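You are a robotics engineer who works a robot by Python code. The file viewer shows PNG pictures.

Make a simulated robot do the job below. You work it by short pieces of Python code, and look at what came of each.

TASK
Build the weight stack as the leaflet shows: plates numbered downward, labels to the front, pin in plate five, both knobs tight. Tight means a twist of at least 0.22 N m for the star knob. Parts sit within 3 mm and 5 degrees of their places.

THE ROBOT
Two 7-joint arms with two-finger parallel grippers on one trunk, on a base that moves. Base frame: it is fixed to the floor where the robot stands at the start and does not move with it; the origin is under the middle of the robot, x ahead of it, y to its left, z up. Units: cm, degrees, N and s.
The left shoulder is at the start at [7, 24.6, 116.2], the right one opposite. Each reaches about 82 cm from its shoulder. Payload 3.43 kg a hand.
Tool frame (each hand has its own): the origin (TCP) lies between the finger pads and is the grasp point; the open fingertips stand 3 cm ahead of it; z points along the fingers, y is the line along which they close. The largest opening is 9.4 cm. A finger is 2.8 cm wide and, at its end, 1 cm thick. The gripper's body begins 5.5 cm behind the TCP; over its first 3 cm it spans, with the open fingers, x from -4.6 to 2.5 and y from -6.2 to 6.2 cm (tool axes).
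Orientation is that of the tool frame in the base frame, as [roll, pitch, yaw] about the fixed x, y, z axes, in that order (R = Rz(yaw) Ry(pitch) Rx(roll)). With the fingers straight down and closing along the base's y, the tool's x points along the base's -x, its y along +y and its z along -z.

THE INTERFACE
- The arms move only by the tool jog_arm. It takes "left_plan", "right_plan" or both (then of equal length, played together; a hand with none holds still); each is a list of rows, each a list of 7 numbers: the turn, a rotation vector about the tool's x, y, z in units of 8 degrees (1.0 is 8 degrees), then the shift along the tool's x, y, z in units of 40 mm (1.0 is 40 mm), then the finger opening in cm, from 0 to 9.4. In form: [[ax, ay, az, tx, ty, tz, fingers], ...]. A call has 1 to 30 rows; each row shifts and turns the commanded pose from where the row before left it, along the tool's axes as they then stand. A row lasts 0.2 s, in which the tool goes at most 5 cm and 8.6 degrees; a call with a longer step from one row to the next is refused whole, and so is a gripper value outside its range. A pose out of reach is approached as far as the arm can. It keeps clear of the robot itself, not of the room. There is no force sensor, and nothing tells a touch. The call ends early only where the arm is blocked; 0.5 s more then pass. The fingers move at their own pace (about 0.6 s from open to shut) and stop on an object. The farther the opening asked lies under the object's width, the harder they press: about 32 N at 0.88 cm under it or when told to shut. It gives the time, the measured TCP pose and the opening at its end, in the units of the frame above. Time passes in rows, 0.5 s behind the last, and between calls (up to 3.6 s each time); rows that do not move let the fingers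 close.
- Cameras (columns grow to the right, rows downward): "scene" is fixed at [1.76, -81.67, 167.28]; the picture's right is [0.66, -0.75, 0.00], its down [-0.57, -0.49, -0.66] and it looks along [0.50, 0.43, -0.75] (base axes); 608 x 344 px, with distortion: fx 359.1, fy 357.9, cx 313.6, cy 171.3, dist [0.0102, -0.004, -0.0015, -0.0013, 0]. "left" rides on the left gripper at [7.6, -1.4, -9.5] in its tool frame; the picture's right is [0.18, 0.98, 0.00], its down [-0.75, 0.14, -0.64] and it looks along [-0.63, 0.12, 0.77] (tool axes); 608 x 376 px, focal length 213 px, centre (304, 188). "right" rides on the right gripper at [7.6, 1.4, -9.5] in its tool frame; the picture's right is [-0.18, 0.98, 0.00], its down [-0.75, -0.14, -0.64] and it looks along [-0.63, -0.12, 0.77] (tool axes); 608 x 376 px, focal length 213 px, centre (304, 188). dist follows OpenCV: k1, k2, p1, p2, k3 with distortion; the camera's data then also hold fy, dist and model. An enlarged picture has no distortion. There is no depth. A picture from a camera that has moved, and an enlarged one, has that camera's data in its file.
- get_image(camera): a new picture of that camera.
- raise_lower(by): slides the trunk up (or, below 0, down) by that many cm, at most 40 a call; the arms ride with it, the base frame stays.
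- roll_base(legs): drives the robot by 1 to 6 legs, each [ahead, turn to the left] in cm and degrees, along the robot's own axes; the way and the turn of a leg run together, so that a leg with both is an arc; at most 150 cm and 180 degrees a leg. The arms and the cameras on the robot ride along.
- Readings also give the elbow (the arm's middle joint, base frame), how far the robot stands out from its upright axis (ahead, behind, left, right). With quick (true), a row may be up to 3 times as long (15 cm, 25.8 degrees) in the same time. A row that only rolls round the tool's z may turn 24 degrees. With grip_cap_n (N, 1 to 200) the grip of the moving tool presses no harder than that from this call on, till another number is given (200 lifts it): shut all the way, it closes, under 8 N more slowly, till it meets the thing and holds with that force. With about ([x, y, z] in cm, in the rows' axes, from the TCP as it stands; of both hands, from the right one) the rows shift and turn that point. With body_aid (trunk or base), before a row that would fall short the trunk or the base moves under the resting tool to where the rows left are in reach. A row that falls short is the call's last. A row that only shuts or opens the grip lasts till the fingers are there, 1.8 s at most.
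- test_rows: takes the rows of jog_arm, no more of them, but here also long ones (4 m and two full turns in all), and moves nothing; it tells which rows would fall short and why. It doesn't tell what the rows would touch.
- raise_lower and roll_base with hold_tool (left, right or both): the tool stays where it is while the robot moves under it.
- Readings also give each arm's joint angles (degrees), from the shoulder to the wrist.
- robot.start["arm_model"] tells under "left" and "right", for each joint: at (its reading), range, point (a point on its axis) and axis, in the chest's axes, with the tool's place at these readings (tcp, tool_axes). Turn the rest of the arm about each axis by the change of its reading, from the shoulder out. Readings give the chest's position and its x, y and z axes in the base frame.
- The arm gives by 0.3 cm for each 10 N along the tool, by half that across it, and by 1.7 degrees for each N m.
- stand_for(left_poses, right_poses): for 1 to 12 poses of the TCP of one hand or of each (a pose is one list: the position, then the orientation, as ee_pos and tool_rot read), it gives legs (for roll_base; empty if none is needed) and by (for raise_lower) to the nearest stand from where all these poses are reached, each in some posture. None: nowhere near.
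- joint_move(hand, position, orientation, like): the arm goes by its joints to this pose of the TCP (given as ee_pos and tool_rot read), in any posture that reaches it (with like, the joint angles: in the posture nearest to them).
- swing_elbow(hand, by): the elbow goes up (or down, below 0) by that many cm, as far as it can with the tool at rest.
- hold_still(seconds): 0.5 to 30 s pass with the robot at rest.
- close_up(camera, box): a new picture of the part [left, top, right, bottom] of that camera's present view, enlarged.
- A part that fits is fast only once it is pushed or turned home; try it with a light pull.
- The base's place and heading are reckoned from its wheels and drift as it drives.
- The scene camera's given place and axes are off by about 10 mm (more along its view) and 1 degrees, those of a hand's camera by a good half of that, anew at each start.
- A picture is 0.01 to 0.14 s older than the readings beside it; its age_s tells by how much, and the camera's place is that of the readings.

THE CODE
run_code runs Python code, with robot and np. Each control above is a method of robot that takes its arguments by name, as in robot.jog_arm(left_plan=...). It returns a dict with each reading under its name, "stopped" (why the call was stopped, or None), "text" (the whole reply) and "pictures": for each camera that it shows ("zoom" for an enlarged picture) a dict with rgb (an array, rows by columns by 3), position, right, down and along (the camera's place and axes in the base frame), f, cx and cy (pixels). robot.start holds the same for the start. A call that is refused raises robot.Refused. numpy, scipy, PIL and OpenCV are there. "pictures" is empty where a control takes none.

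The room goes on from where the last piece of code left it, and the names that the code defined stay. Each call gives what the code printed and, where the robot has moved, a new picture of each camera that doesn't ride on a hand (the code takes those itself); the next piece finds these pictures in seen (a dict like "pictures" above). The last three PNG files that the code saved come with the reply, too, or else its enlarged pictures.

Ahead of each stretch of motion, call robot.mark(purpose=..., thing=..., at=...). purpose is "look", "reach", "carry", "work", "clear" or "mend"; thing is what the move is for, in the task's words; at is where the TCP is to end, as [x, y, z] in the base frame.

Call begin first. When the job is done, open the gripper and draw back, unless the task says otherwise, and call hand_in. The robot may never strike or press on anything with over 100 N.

Request:
begin()

```text
The code runs in /workdir/runs/start0.
clock: 0.0
left_ee_pos: [46.6, -6.08, 113.46]
left_tool_rot: [180.0, 0.0, -179.7]
left_width: 9.38
left_joint angles: [126.2, 3.6, 73.1, 76.6, 95.4, 104.8, -146.5]
left_elbow: [31.08, 23.44, 132.76]
right_ee_pos: [29.43, -30.67, 124.03]
right_tool_rot: [180.0, 0.0, -179.9]
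right_width: 9.37
right_joint angles: [169.6, 75.5, 58.5, 122.6, 26.5, -163.9, 126.9]
right_elbow: [10.25, -51.86, 125.44]
trunk travel left (down, up): [-74.2, 9.8]
robot x, y, heading: [0.16, -0.12, 0.1]
stands out: [52.4, 27.2, 31.0, 59.3]
chest position: [0.12, 0.06, 116.18]
chest axes: [[1.0, 0.0, -0.0001], [0.0, 1.0, 0.0002], [0.0001, -0.0002, 1.0]]
at 0 s; pictures: scene
```

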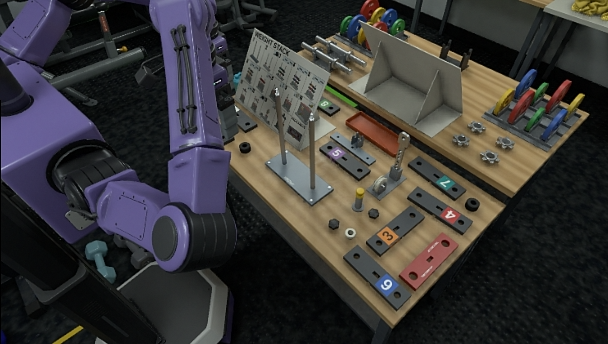

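```python
from PIL import Image
import json
def save(p,name,scale=1):
    im=Image.fromarray(p['rgb'])
    if scale!=1: im=im.resize((int(im.width*scale),int(im.height*scale)),Image.LANCZOS)
    im.save(name)
print(robot.start.keys())
print(robot.start['arm_model'])
r=robot.get_image(camera='left'); L0=r['pictures']['left']; save(L0,'l0.png',2)
r=robot.get_image(camera='right'); R0=r['pictures']['right']; save(R0,'r0.png',2)
r=robot.close_up(camera='scene',box=[225,20,345,160]); Z=r['pictures']['zoom']; save(Z,'z0.png',1)
print({k:v for k,v in Z.items() if k!='rgb'},Z['rgb'].shape)
print({k:v for k,v in L0.items() if k!='rgb'})
print(r['text'])
```

```text
dict_keys(['stopped', 'text', 'clock', 'left_ee_pos', 'left_tool_rot', 'left_width', 'left_joint angles', 'left_elbow', 'right_ee_pos', 'right_tool_rot', 'right_width', 'right_joint angles', 'right_elbow', 'trunk travel left (down, up)', 'robot x, y, heading', 'stands out', 'chest position', 'chest axes', 'pictures', 'arm_model'])
{'left': {'at': [126.22, 3.61, 73.06, 76.62, 95.39, 104.83, -146.55], 'range': [[-66.0, 170.0], [-23.0, 147.0], [-147.0, 147.0], [2.0, 144.0], [-164.0, 164.0], [-164.0, 164.0], [-172.0, 172.0]], 'point': [[6.99, 17.73, 0.0], [6.99, 24.65, 0.0], [13.98, 25.2, 5.13], [30.95, 23.64, 16.49], [37.41, 14.69, 17.72], [46.53, -6.1, 16.41], [46.54, -6.11, 10.91]], 'axis': [[0.0, -1.0, 0.0002], [-0.5911, 0.0001, 0.8066], [-0.805, -0.063, -0.5899], [0.5506, 0.2906, -0.7825], [-0.401, 0.9143, 0.0573], [0.4753, 0.7242, 0.4995], [-0.0001, 0.0009, 1.0]], 'slides': [False, False, False, False, False, False, False], 'tcp': [46.54, -6.12, -2.59], 'tool_axes': [[-1.0, -0.0027, -0.0001], [-0.0027, 1.0, -0.0009], [0.0001, -0.0009, -1.0]]}, 'right': {'at': [169.6, 75.46, 58.54, 122.61, 26.48, -163.87, 126.88], 'range':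 [[-66.0, 170.0], [-23.0, 147.0], [-147.0, 147.0], [2.0, 144.0], [-164.0, 164.0], [-164.0, 164.0], [-172.0, 172.0]], 'point': [[6.99, -17.69, 0.01], [6.99, -24.61, 0.01], [7.38, -33.01, 2.16], [10.26, -52.0, 9.3], [17.14, -46.56, 16.11], [29.28, -30.59, 26.84], [29.29, -30.59, 21.34]], 'axis': [[0.0, -1.0, 0.0002], [0.9836, 0.0, -0.1804], [0.0453, -0.9679, 0.2472], [-0.7479, 0.1312, 0.6507], [0.5334, 0.7022, 0.4716], [0.694, 0.5197, -0.4983], [0.0028, -0.0001, -1.0]], 'slides': [False, False, False, False, False, False, False], 'tcp': [29.33, -30.59, 7.84], 'tool_axes': [[-1.0, -0.0001, -0.0028], [-0.0001, 1.0, -0.0001], [0.0028, -0.0001, -1.0]]}}
{'position': array([  1.76, -81.67, 167.28]), 'right': array([ 0.6575, -0.7534,  0.    ]), 'down': array([-0.5661, -0.4941, -0.6599]), 'along': array([ 0.4972,  0.4339, -0.7514]), 'f': 886.2, 'cx': 374.3, 'cy': 373.3, 'age_s': 0.03} (346, 608, 3)
{'position': array([ 39.1 ,  -7.66, 123.03]), 'right': array([-1.863e-01,  9.825e-01,  9.000e-04]), 'down': array([0.7536, 0.1423, 0.6417]), 'along': array([ 0.6304,  0.1202, -0.7668]), 'f': 213.3, 'cx': 304.0, 'cy': 188.0, 'age_s': 0.043}
2.47 times; it has an f, cx and cy of its own
at 0 s; pictures: l0.png, r0.png, z0.png
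```

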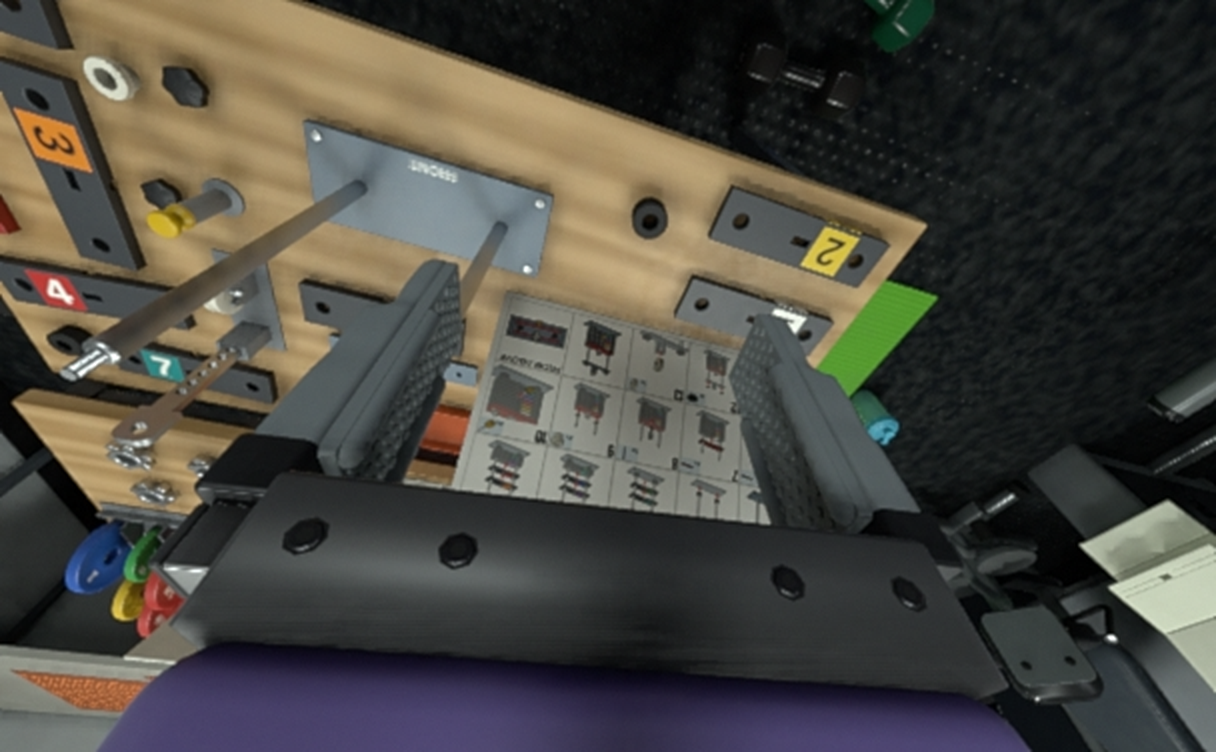

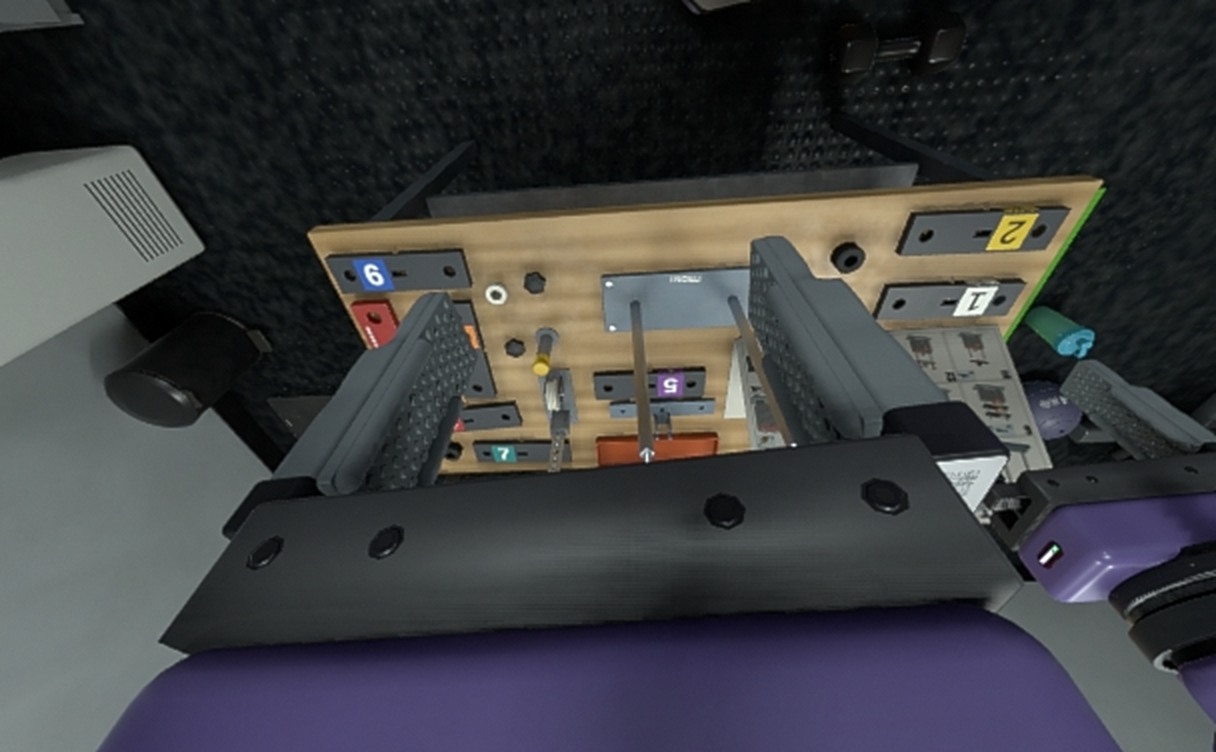

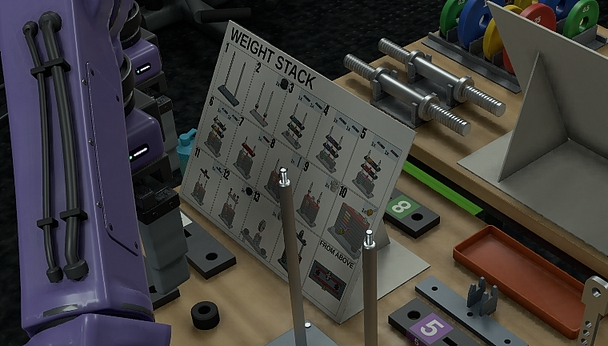

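```python
def cu(cam,box):
    return robot.close_up(camera=cam,box=list(box))['pictures']['zoom']
def tiles(cam,x0,y0,nx,ny,w=101,h=None):
    # stitched 6x zoom
    H=344 if cam=='scene' else 376
    if h is None: h=w*H/608
    rows=[]
    for j in range(ny):
        row=[]
        for i in range(nx):
            z=cu(cam,[x0+i*w,y0+j*h,x0+(i+1)*w,y0+(j+1)*h])
            row.append(z)
        rows.append(row)
    return rows
T=tiles('scene',232,25,1,3,w=101)
for r_ in T:
    for z in r_: print(z['rgb'].shape,z['f'],z['cx'],z['cy'])
im=np.vstack([np.hstack([z['rgb'] for z in r_]) for r_ in T])
Image.fromarray(im).resize((im.shape[1]*3//2,im.shape[0]*3//2),Image.LANCZOS).save('a.png')
T=tiles('left',220,135,2,2,w=101)
for r_ in T:
    for z in r_: print(z['rgb'].shape,z['f'],z['cx'],z['cy'])
im=np.vstack([np.hstack([z['rgb'] for z in r_]) for r_ in T])
Image.fromarray(im[::-1,::-1]).resize((im.shape[1]*3//2,im.shape[0]*3//2),Image.LANCZOS).save('b.png')
```

```text
(346, 608, 3) 2166.0 490.5 883.0
(346, 608, 3) 2165.5 491.0 538.8
(346, 608, 3) 2164.2 491.1 193.7
(376, 608, 3) 1283.0 505.5 318.8
(376, 608, 3) 1283.0 -102.1 318.8
(376, 608, 3) 1283.8 505.7 -57.0
(376, 608, 3) 1283.8 -102.3 -57.0
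at 0 s; pictures: a.png, b.png
```

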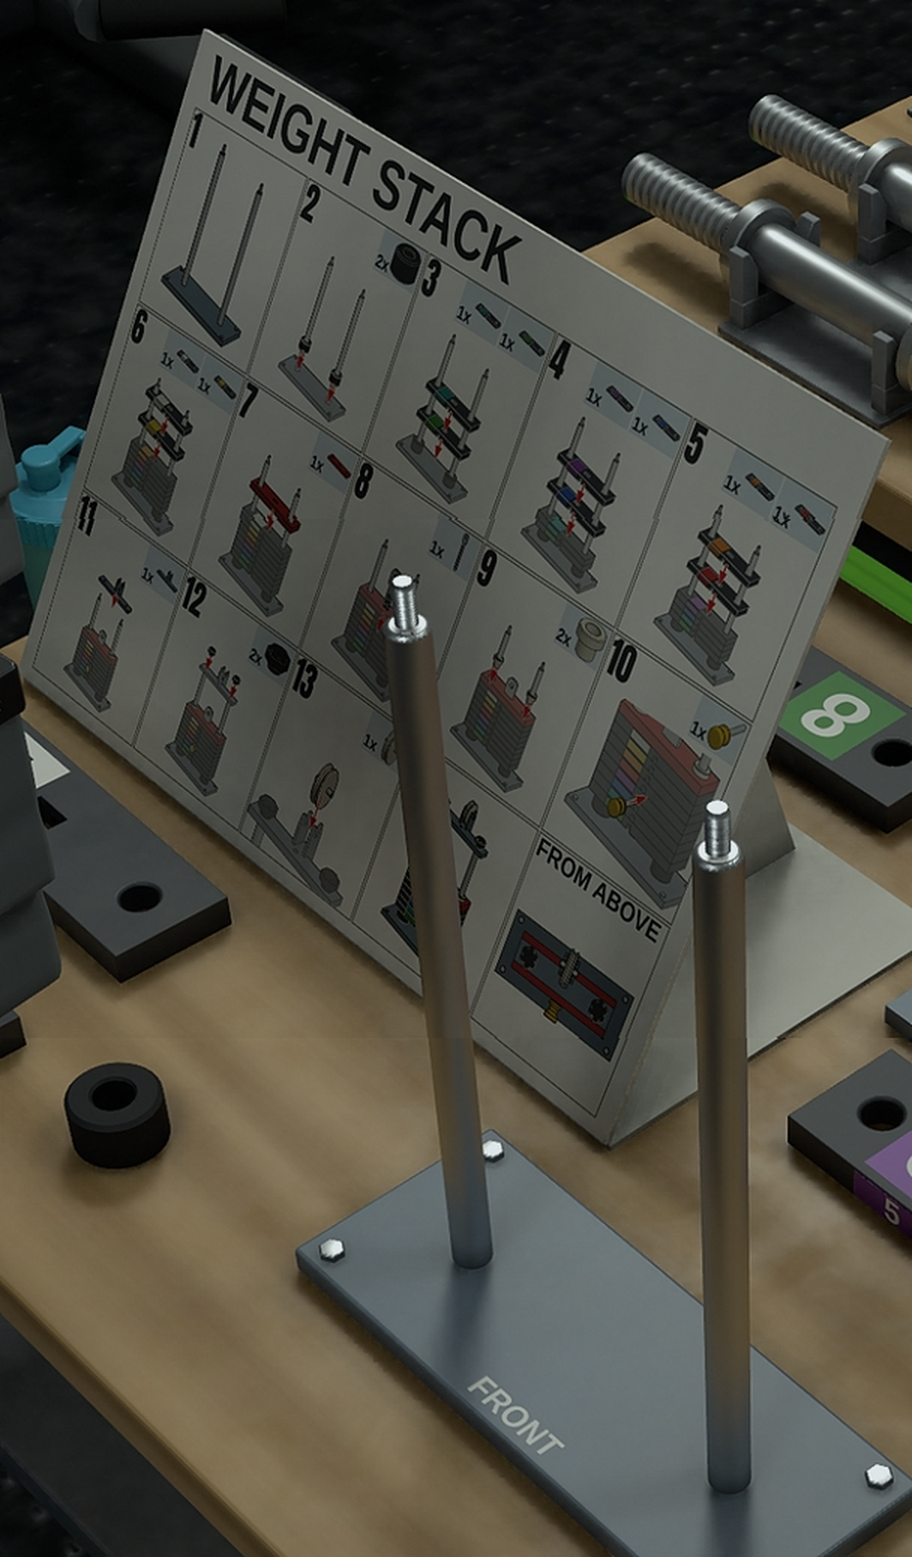

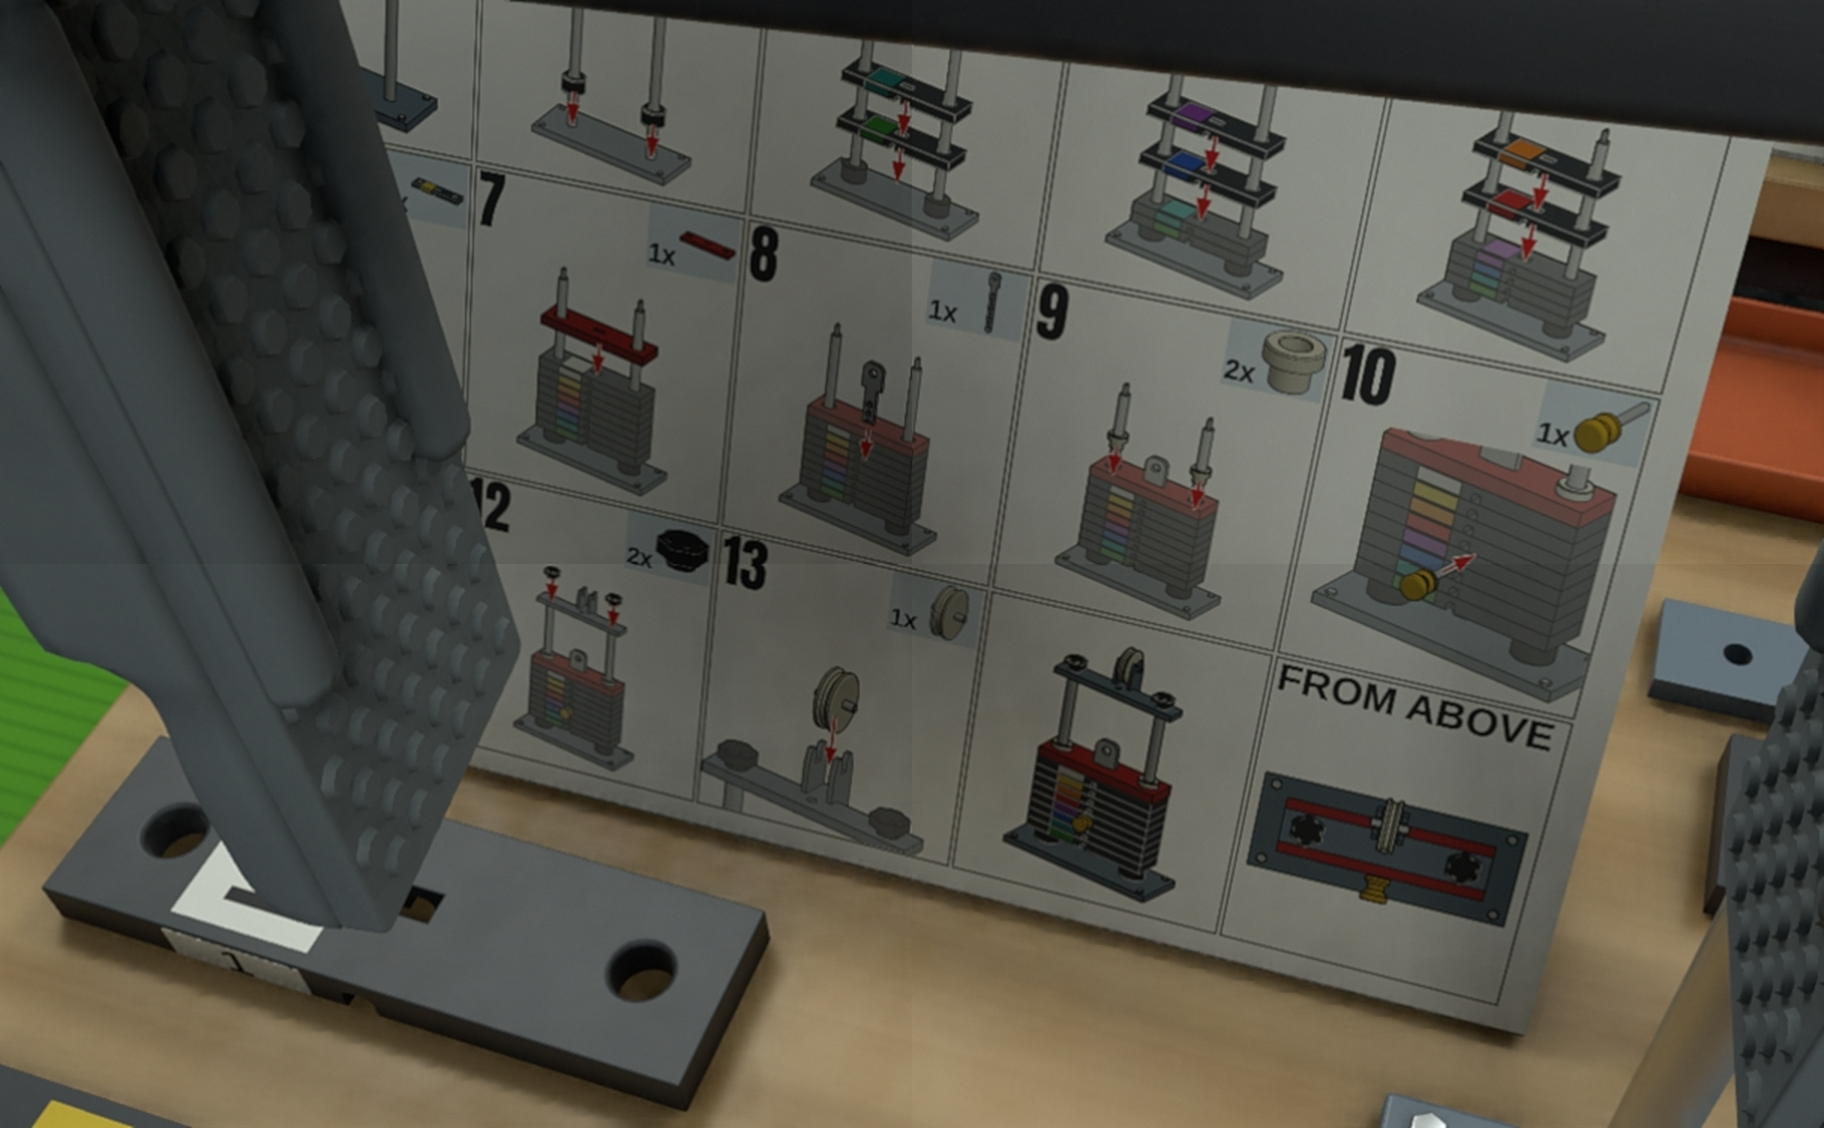

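```python
def stitch(T): return np.vstack([np.hstack([z['rgb'] for z in r_]) for r_ in T])
T=tiles('scene',300,95,2,3,w=101); Image.fromarray(stitch(T)).resize((1824,1557),Image.LANCZOS).save('a.png')
T=tiles('scene',300,200,2,2,w=101); Image.fromarray(stitch(T)).resize((1824,1038),Image.LANCZOS).save('b.png')
T=tiles('left',0,0,2,4,w=101); Image.fromarray(stitch(T)[::-1,::-1]).save('c.png')
```

```text
at 0 s; pictures: a.png, b.png, c.png
```

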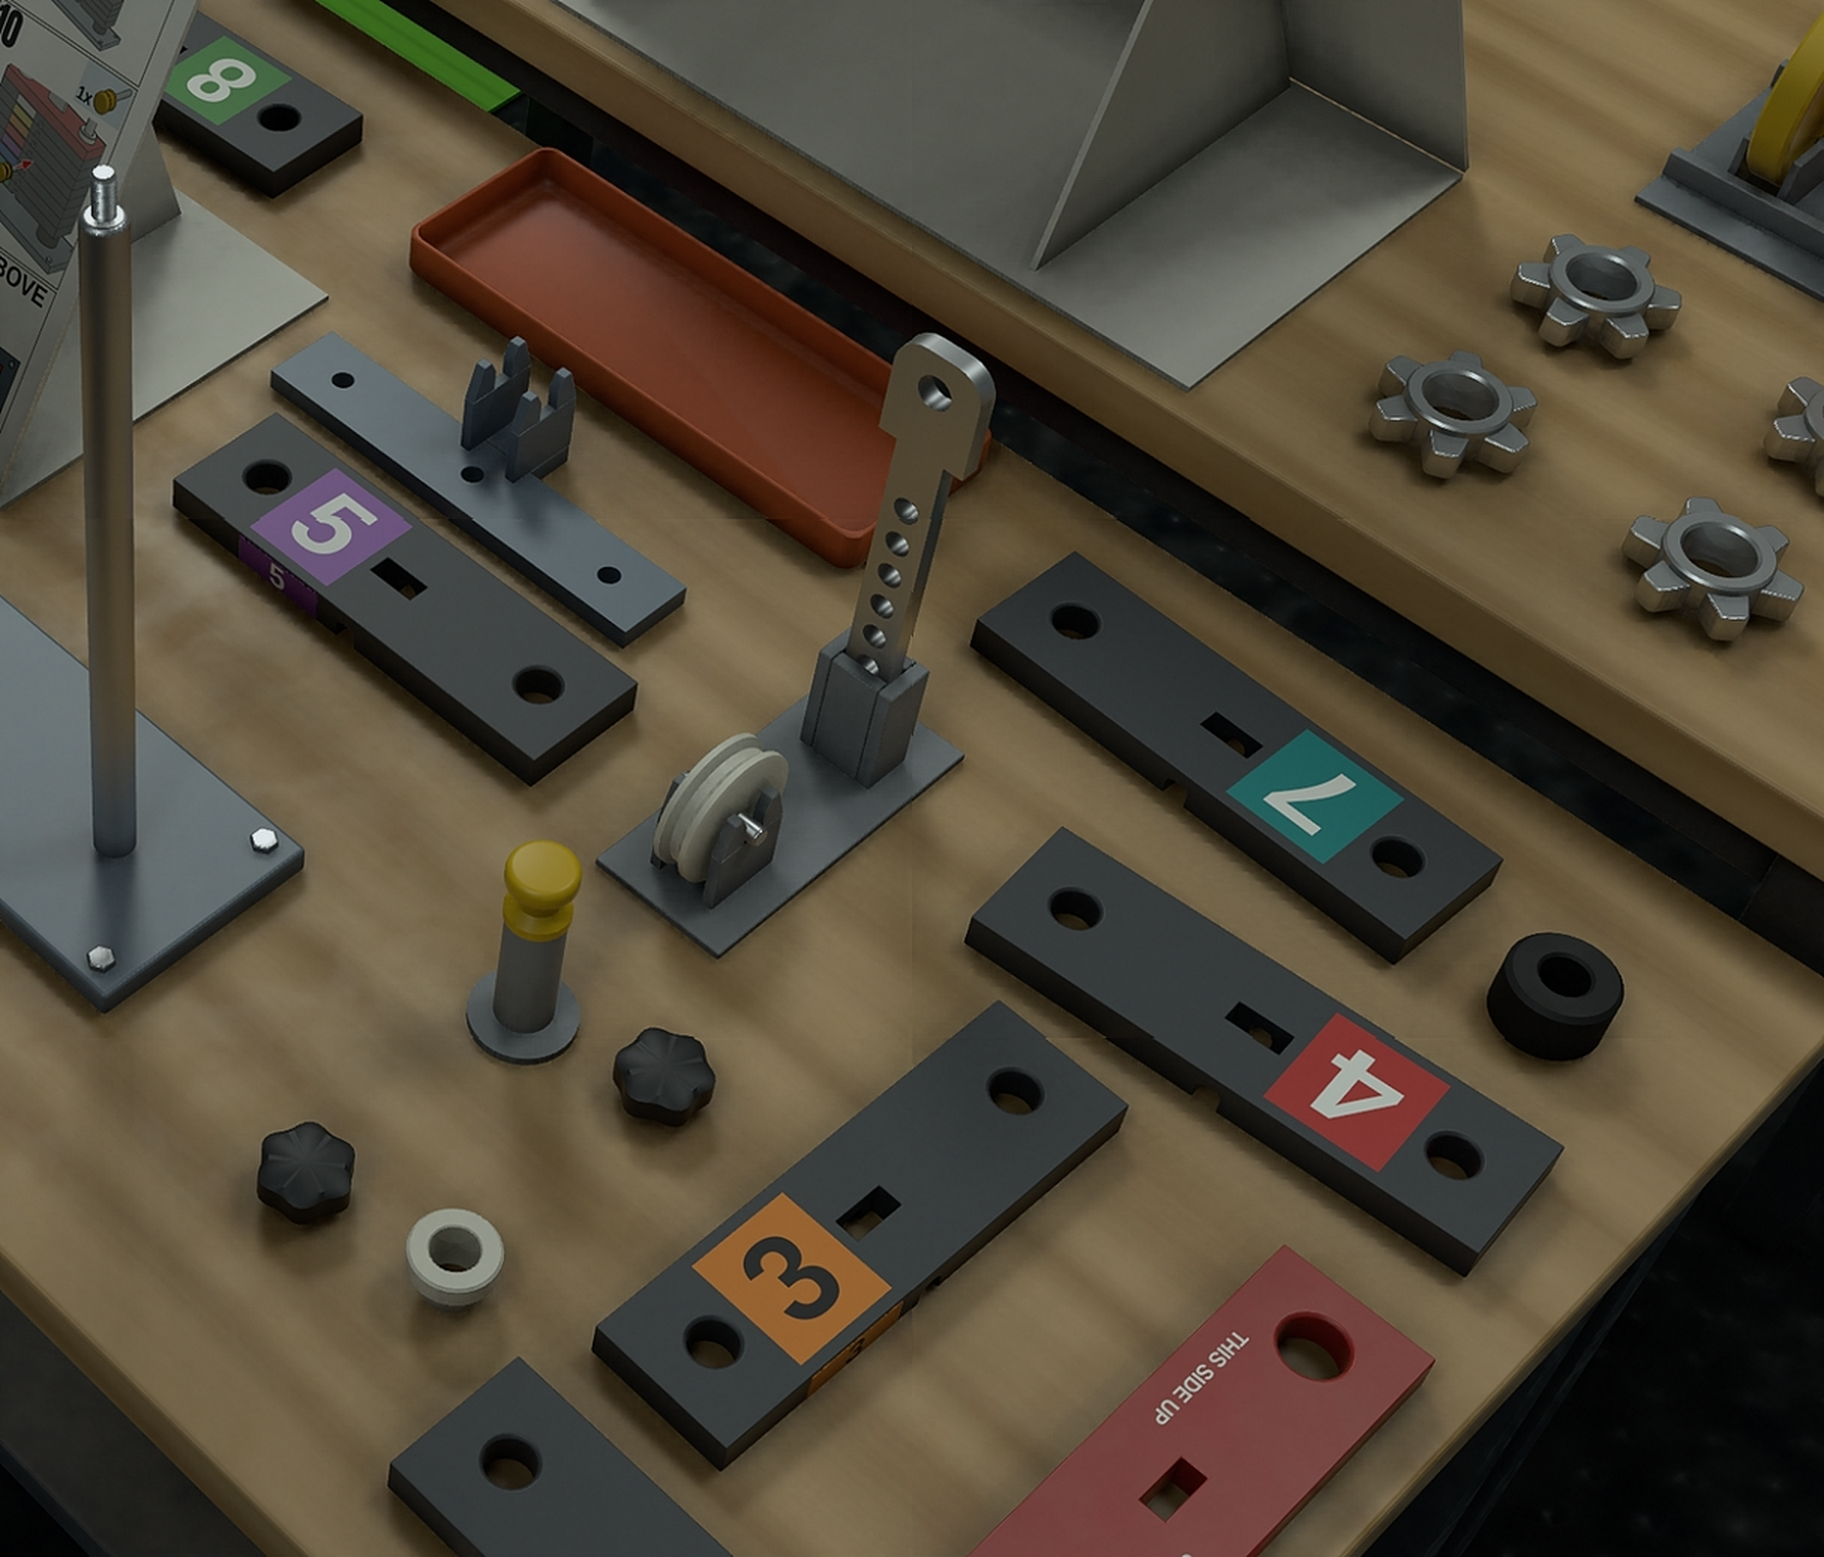

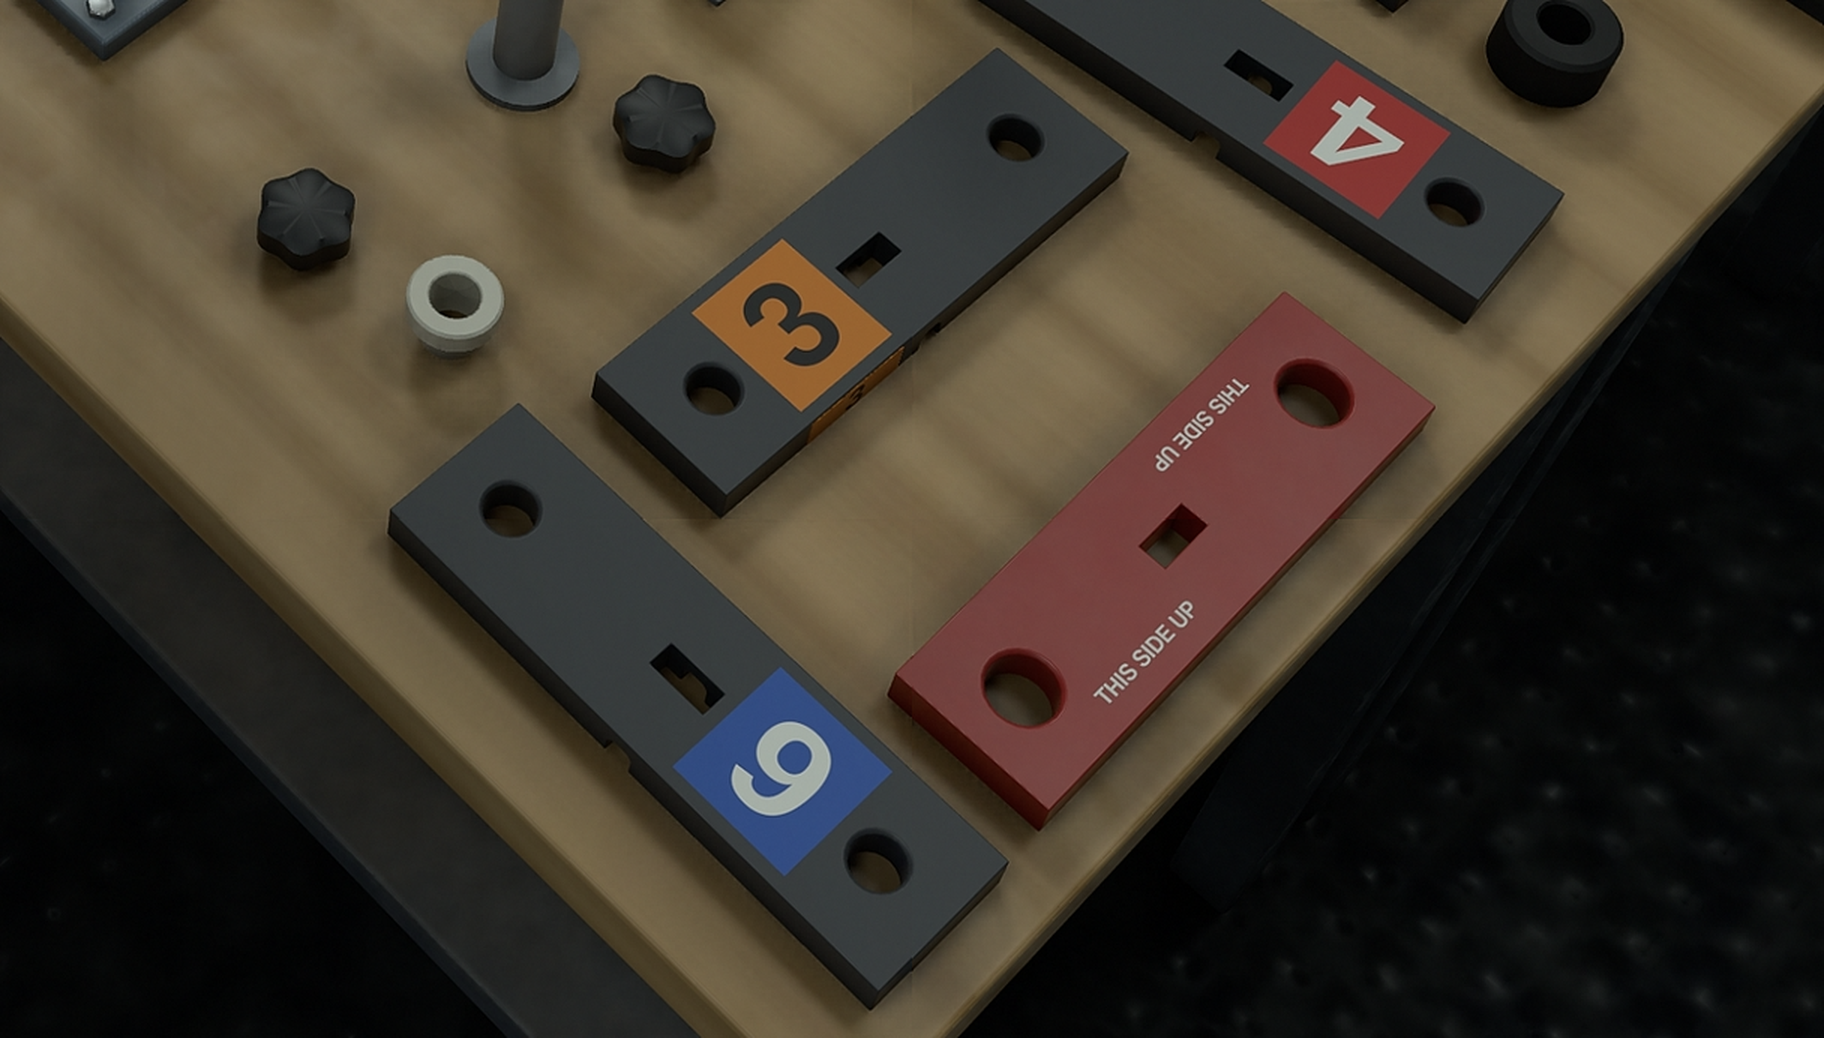

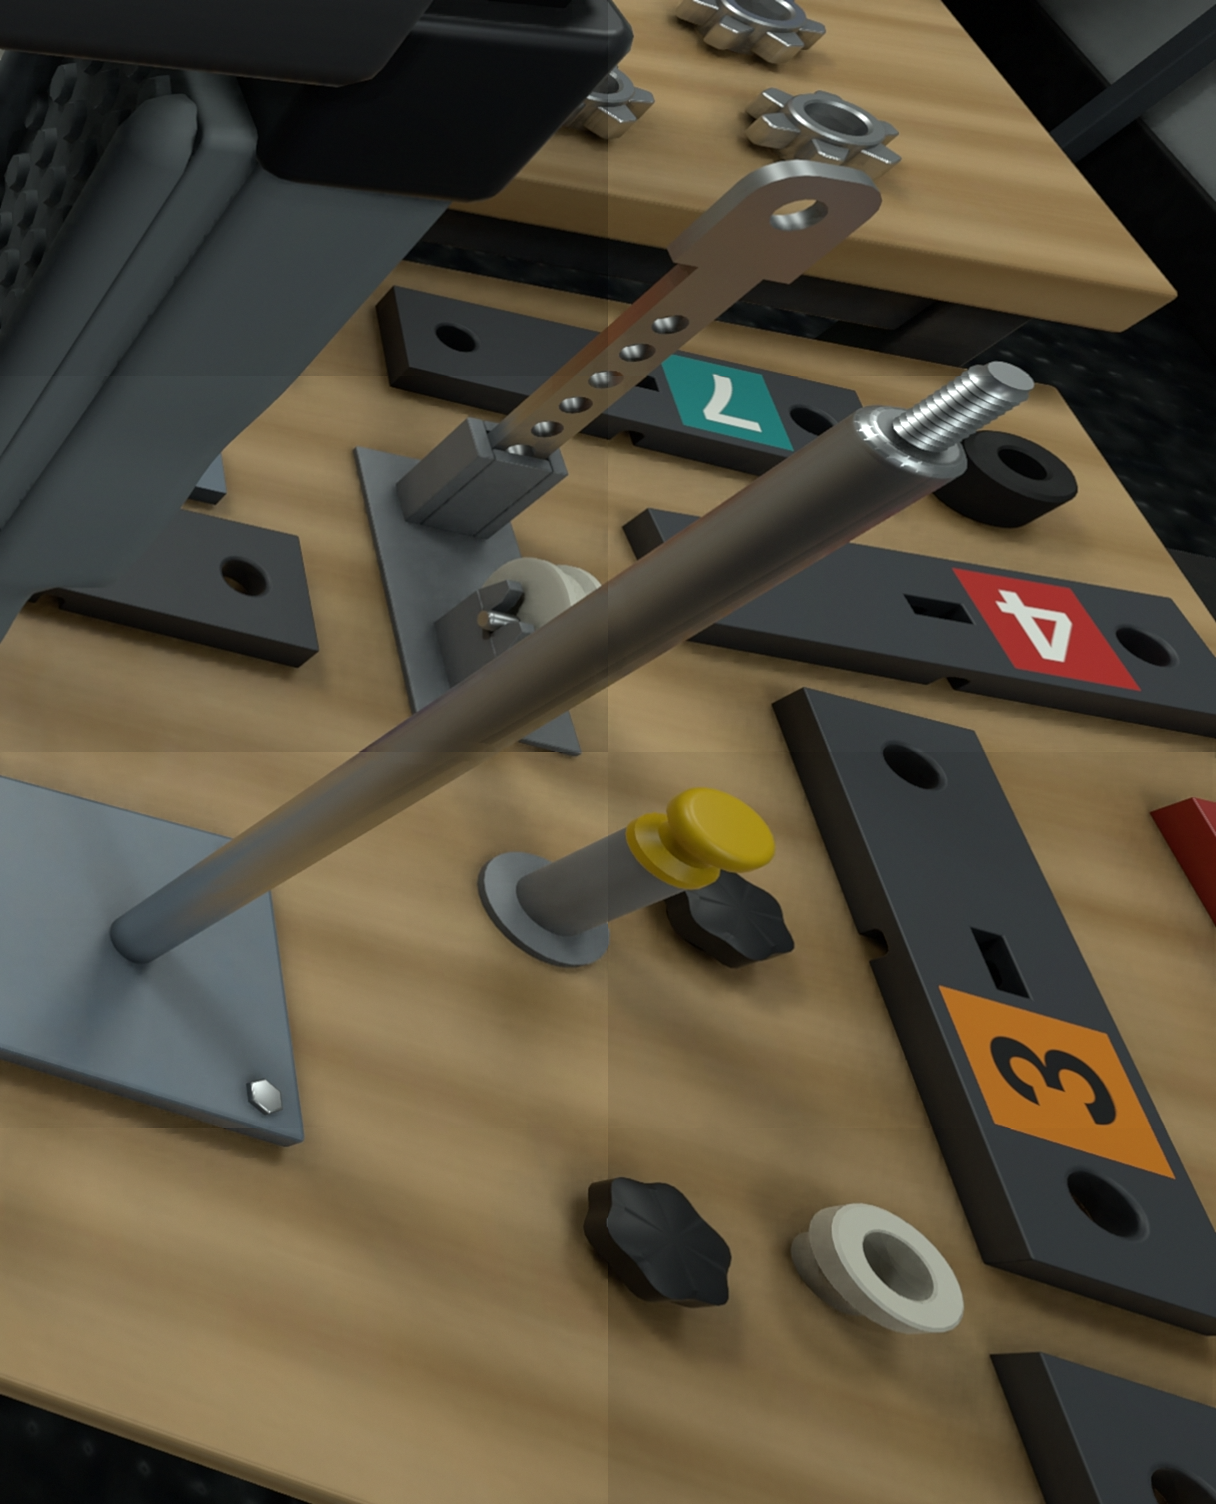

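```python
import cv2, time, pickle
from scipy.spatial.transform import Rotation as Rot
from scipy.optimize import least_squares
np.set_printoptions(precision=3,suppress=True,linewidth=160)
def mosaic(cam,box=None,S=6):
    Hh=344 if cam=='scene' else 376
    f0,cx0,cy0=(359.1,313.6,171.3) if cam=='scene' else (213.3,304,188)
    if box is None: box=[0,0,608,Hh]
    w=608/S; h=Hh/S
    nx=int(np.ceil((box[2]-box[0]-3)/(w-3))); ny=int(np.ceil((box[3]-box[1]-3)/(h-3)))
    xs=np.linspace(box[0],box[2]-w,nx) if nx>1 else [min(box[0],608-w)]
    ys=np.linspace(box[1],box[3]-h,ny) if ny>1 else [min(box[1],Hh-h)]
    W=int((box[2]-box[0])*S); H=int((box[3]-box[1])*S)
    F=f0*S; CX=(cx0-box[0])*S; CY=(cy0-box[1])*S
    out=np.zeros((H,W,3),np.uint8)
    for y in ys:
        for x in xs:
            z=cu(cam,[float(x),float(y),float(x+w),float(y+h)])
            s=F/z['f']
            # continuous coords (pixel corner convention) -> index coords
            M=np.array([[s,0,CX-s*z['cx']+0.5*s-0.5],[0,s,CY-s*z['cy']+0.5*s-0.5]])
            wim=cv2.warpAffine(z['rgb'],M,(W,H),flags=cv2.INTER_CUBIC,borderMode=cv2.BORDER_REPLICATE)
            m=cv2.warpAffine(np.full(z['rgb'].shape[:2],255,np.uint8),M,(W,H),flags=cv2.INTER_NEAREST)>0
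            out[m]=wim[m]
    return dict(rgb=out,position=np.array(z['position']),right=np.array(z['right']),down=np.array(z['down']),along=np.array(z['along']),f=F,cx=CX,cy=CY,cam=cam)
t=time.time()
MS=mosaic('scene'); print(time.time()-t)
ML=mosaic('left'); MR=mosaic('right'); print(time.time()-t)
for n,m in (('MS',MS),('ML',ML),('MR',MR)): print(n,{k:v for k,v in m.items() if k!='rgb'})
def crop(m,box,name,scale=1,rot=False,grid=100,gain=1.0):
    x0,y0,x1,y1=[int(v) for v in box]
    x0=max(x0,0);y0=max(y0,0)
    im=m['rgb'][y0:y1,x0:x1]
    if gain!=1: im=(255*(im/255.)**(1/gain)).astype(np.uint8)
    im=cv2.resize(im,None,fx=scale,fy=scale,interpolation=cv2.INTER_CUBIC if scale>1 else cv2.INTER_AREA)
    im=im.copy()
    if grid:
        for x in range((x0//grid+1)*grid,x1,grid):
            u=int((x-x0)*scale); cv2.line(im,(u,0),(u,10),(0,255,255),1); cv2.putText(im,str(x),(u-15,22),0,0.4,(0,255,255),1)
        for y in range((y0//grid+1)*grid,y1,grid):
            v=int((y-y0)*scale); cv2.line(im,(0,v),(10,v),(0,255,255),1); cv2.putText(im,str(y),(12,v+4),0,0.4,(0,255,255),1)
    Image.fromarray(im).save(name)
    return im
crop(MR,[900,450,2100,1450],'a.png',1.5,gain=1.3)
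crop(MR,[2100,450,3400,1450],'b.png',1.5,gain=1.3)
crop(ML,[1400,400,2900,1400],'c.png',1.2,gain=1.3)
```

```text
69.70542335510254
222.24347019195557
MS {'position': array([  1.76, -81.67, 167.28]), 'right': array([ 0.657, -0.753,  0.   ]), 'down': array([-0.566, -0.494, -0.66 ]), 'along': array([ 0.497,  0.434, -0.751]), 'f': 2154.6000000000004, 'cx': 1881.6000000000001, 'cy': 1027.8000000000002, 'cam': 'scene'}
ML {'position': array([ 39.1 ,  -7.66, 123.03]), 'right': array([-0.186,  0.983,  0.001]), 'down': array([0.754, 0.142, 0.642]), 'along': array([ 0.63 ,  0.12 , -0.767]), 'f': 1279.8000000000002, 'cx': 1824, 'cy': 1128, 'cam': 'left'}
MR {'position': array([ 21.75, -29.19, 133.41]), 'right': array([ 0.185,  0.983, -0.   ]), 'down': array([ 0.751, -0.141,  0.644]), 'along': array([ 0.633, -0.119, -0.765]), 'f': 1279.8000000000002, 'cx': 1824, 'cy': 1128, 'cam': 'right'}
at 0 s; pictures: a.png, b.png, c.png
```

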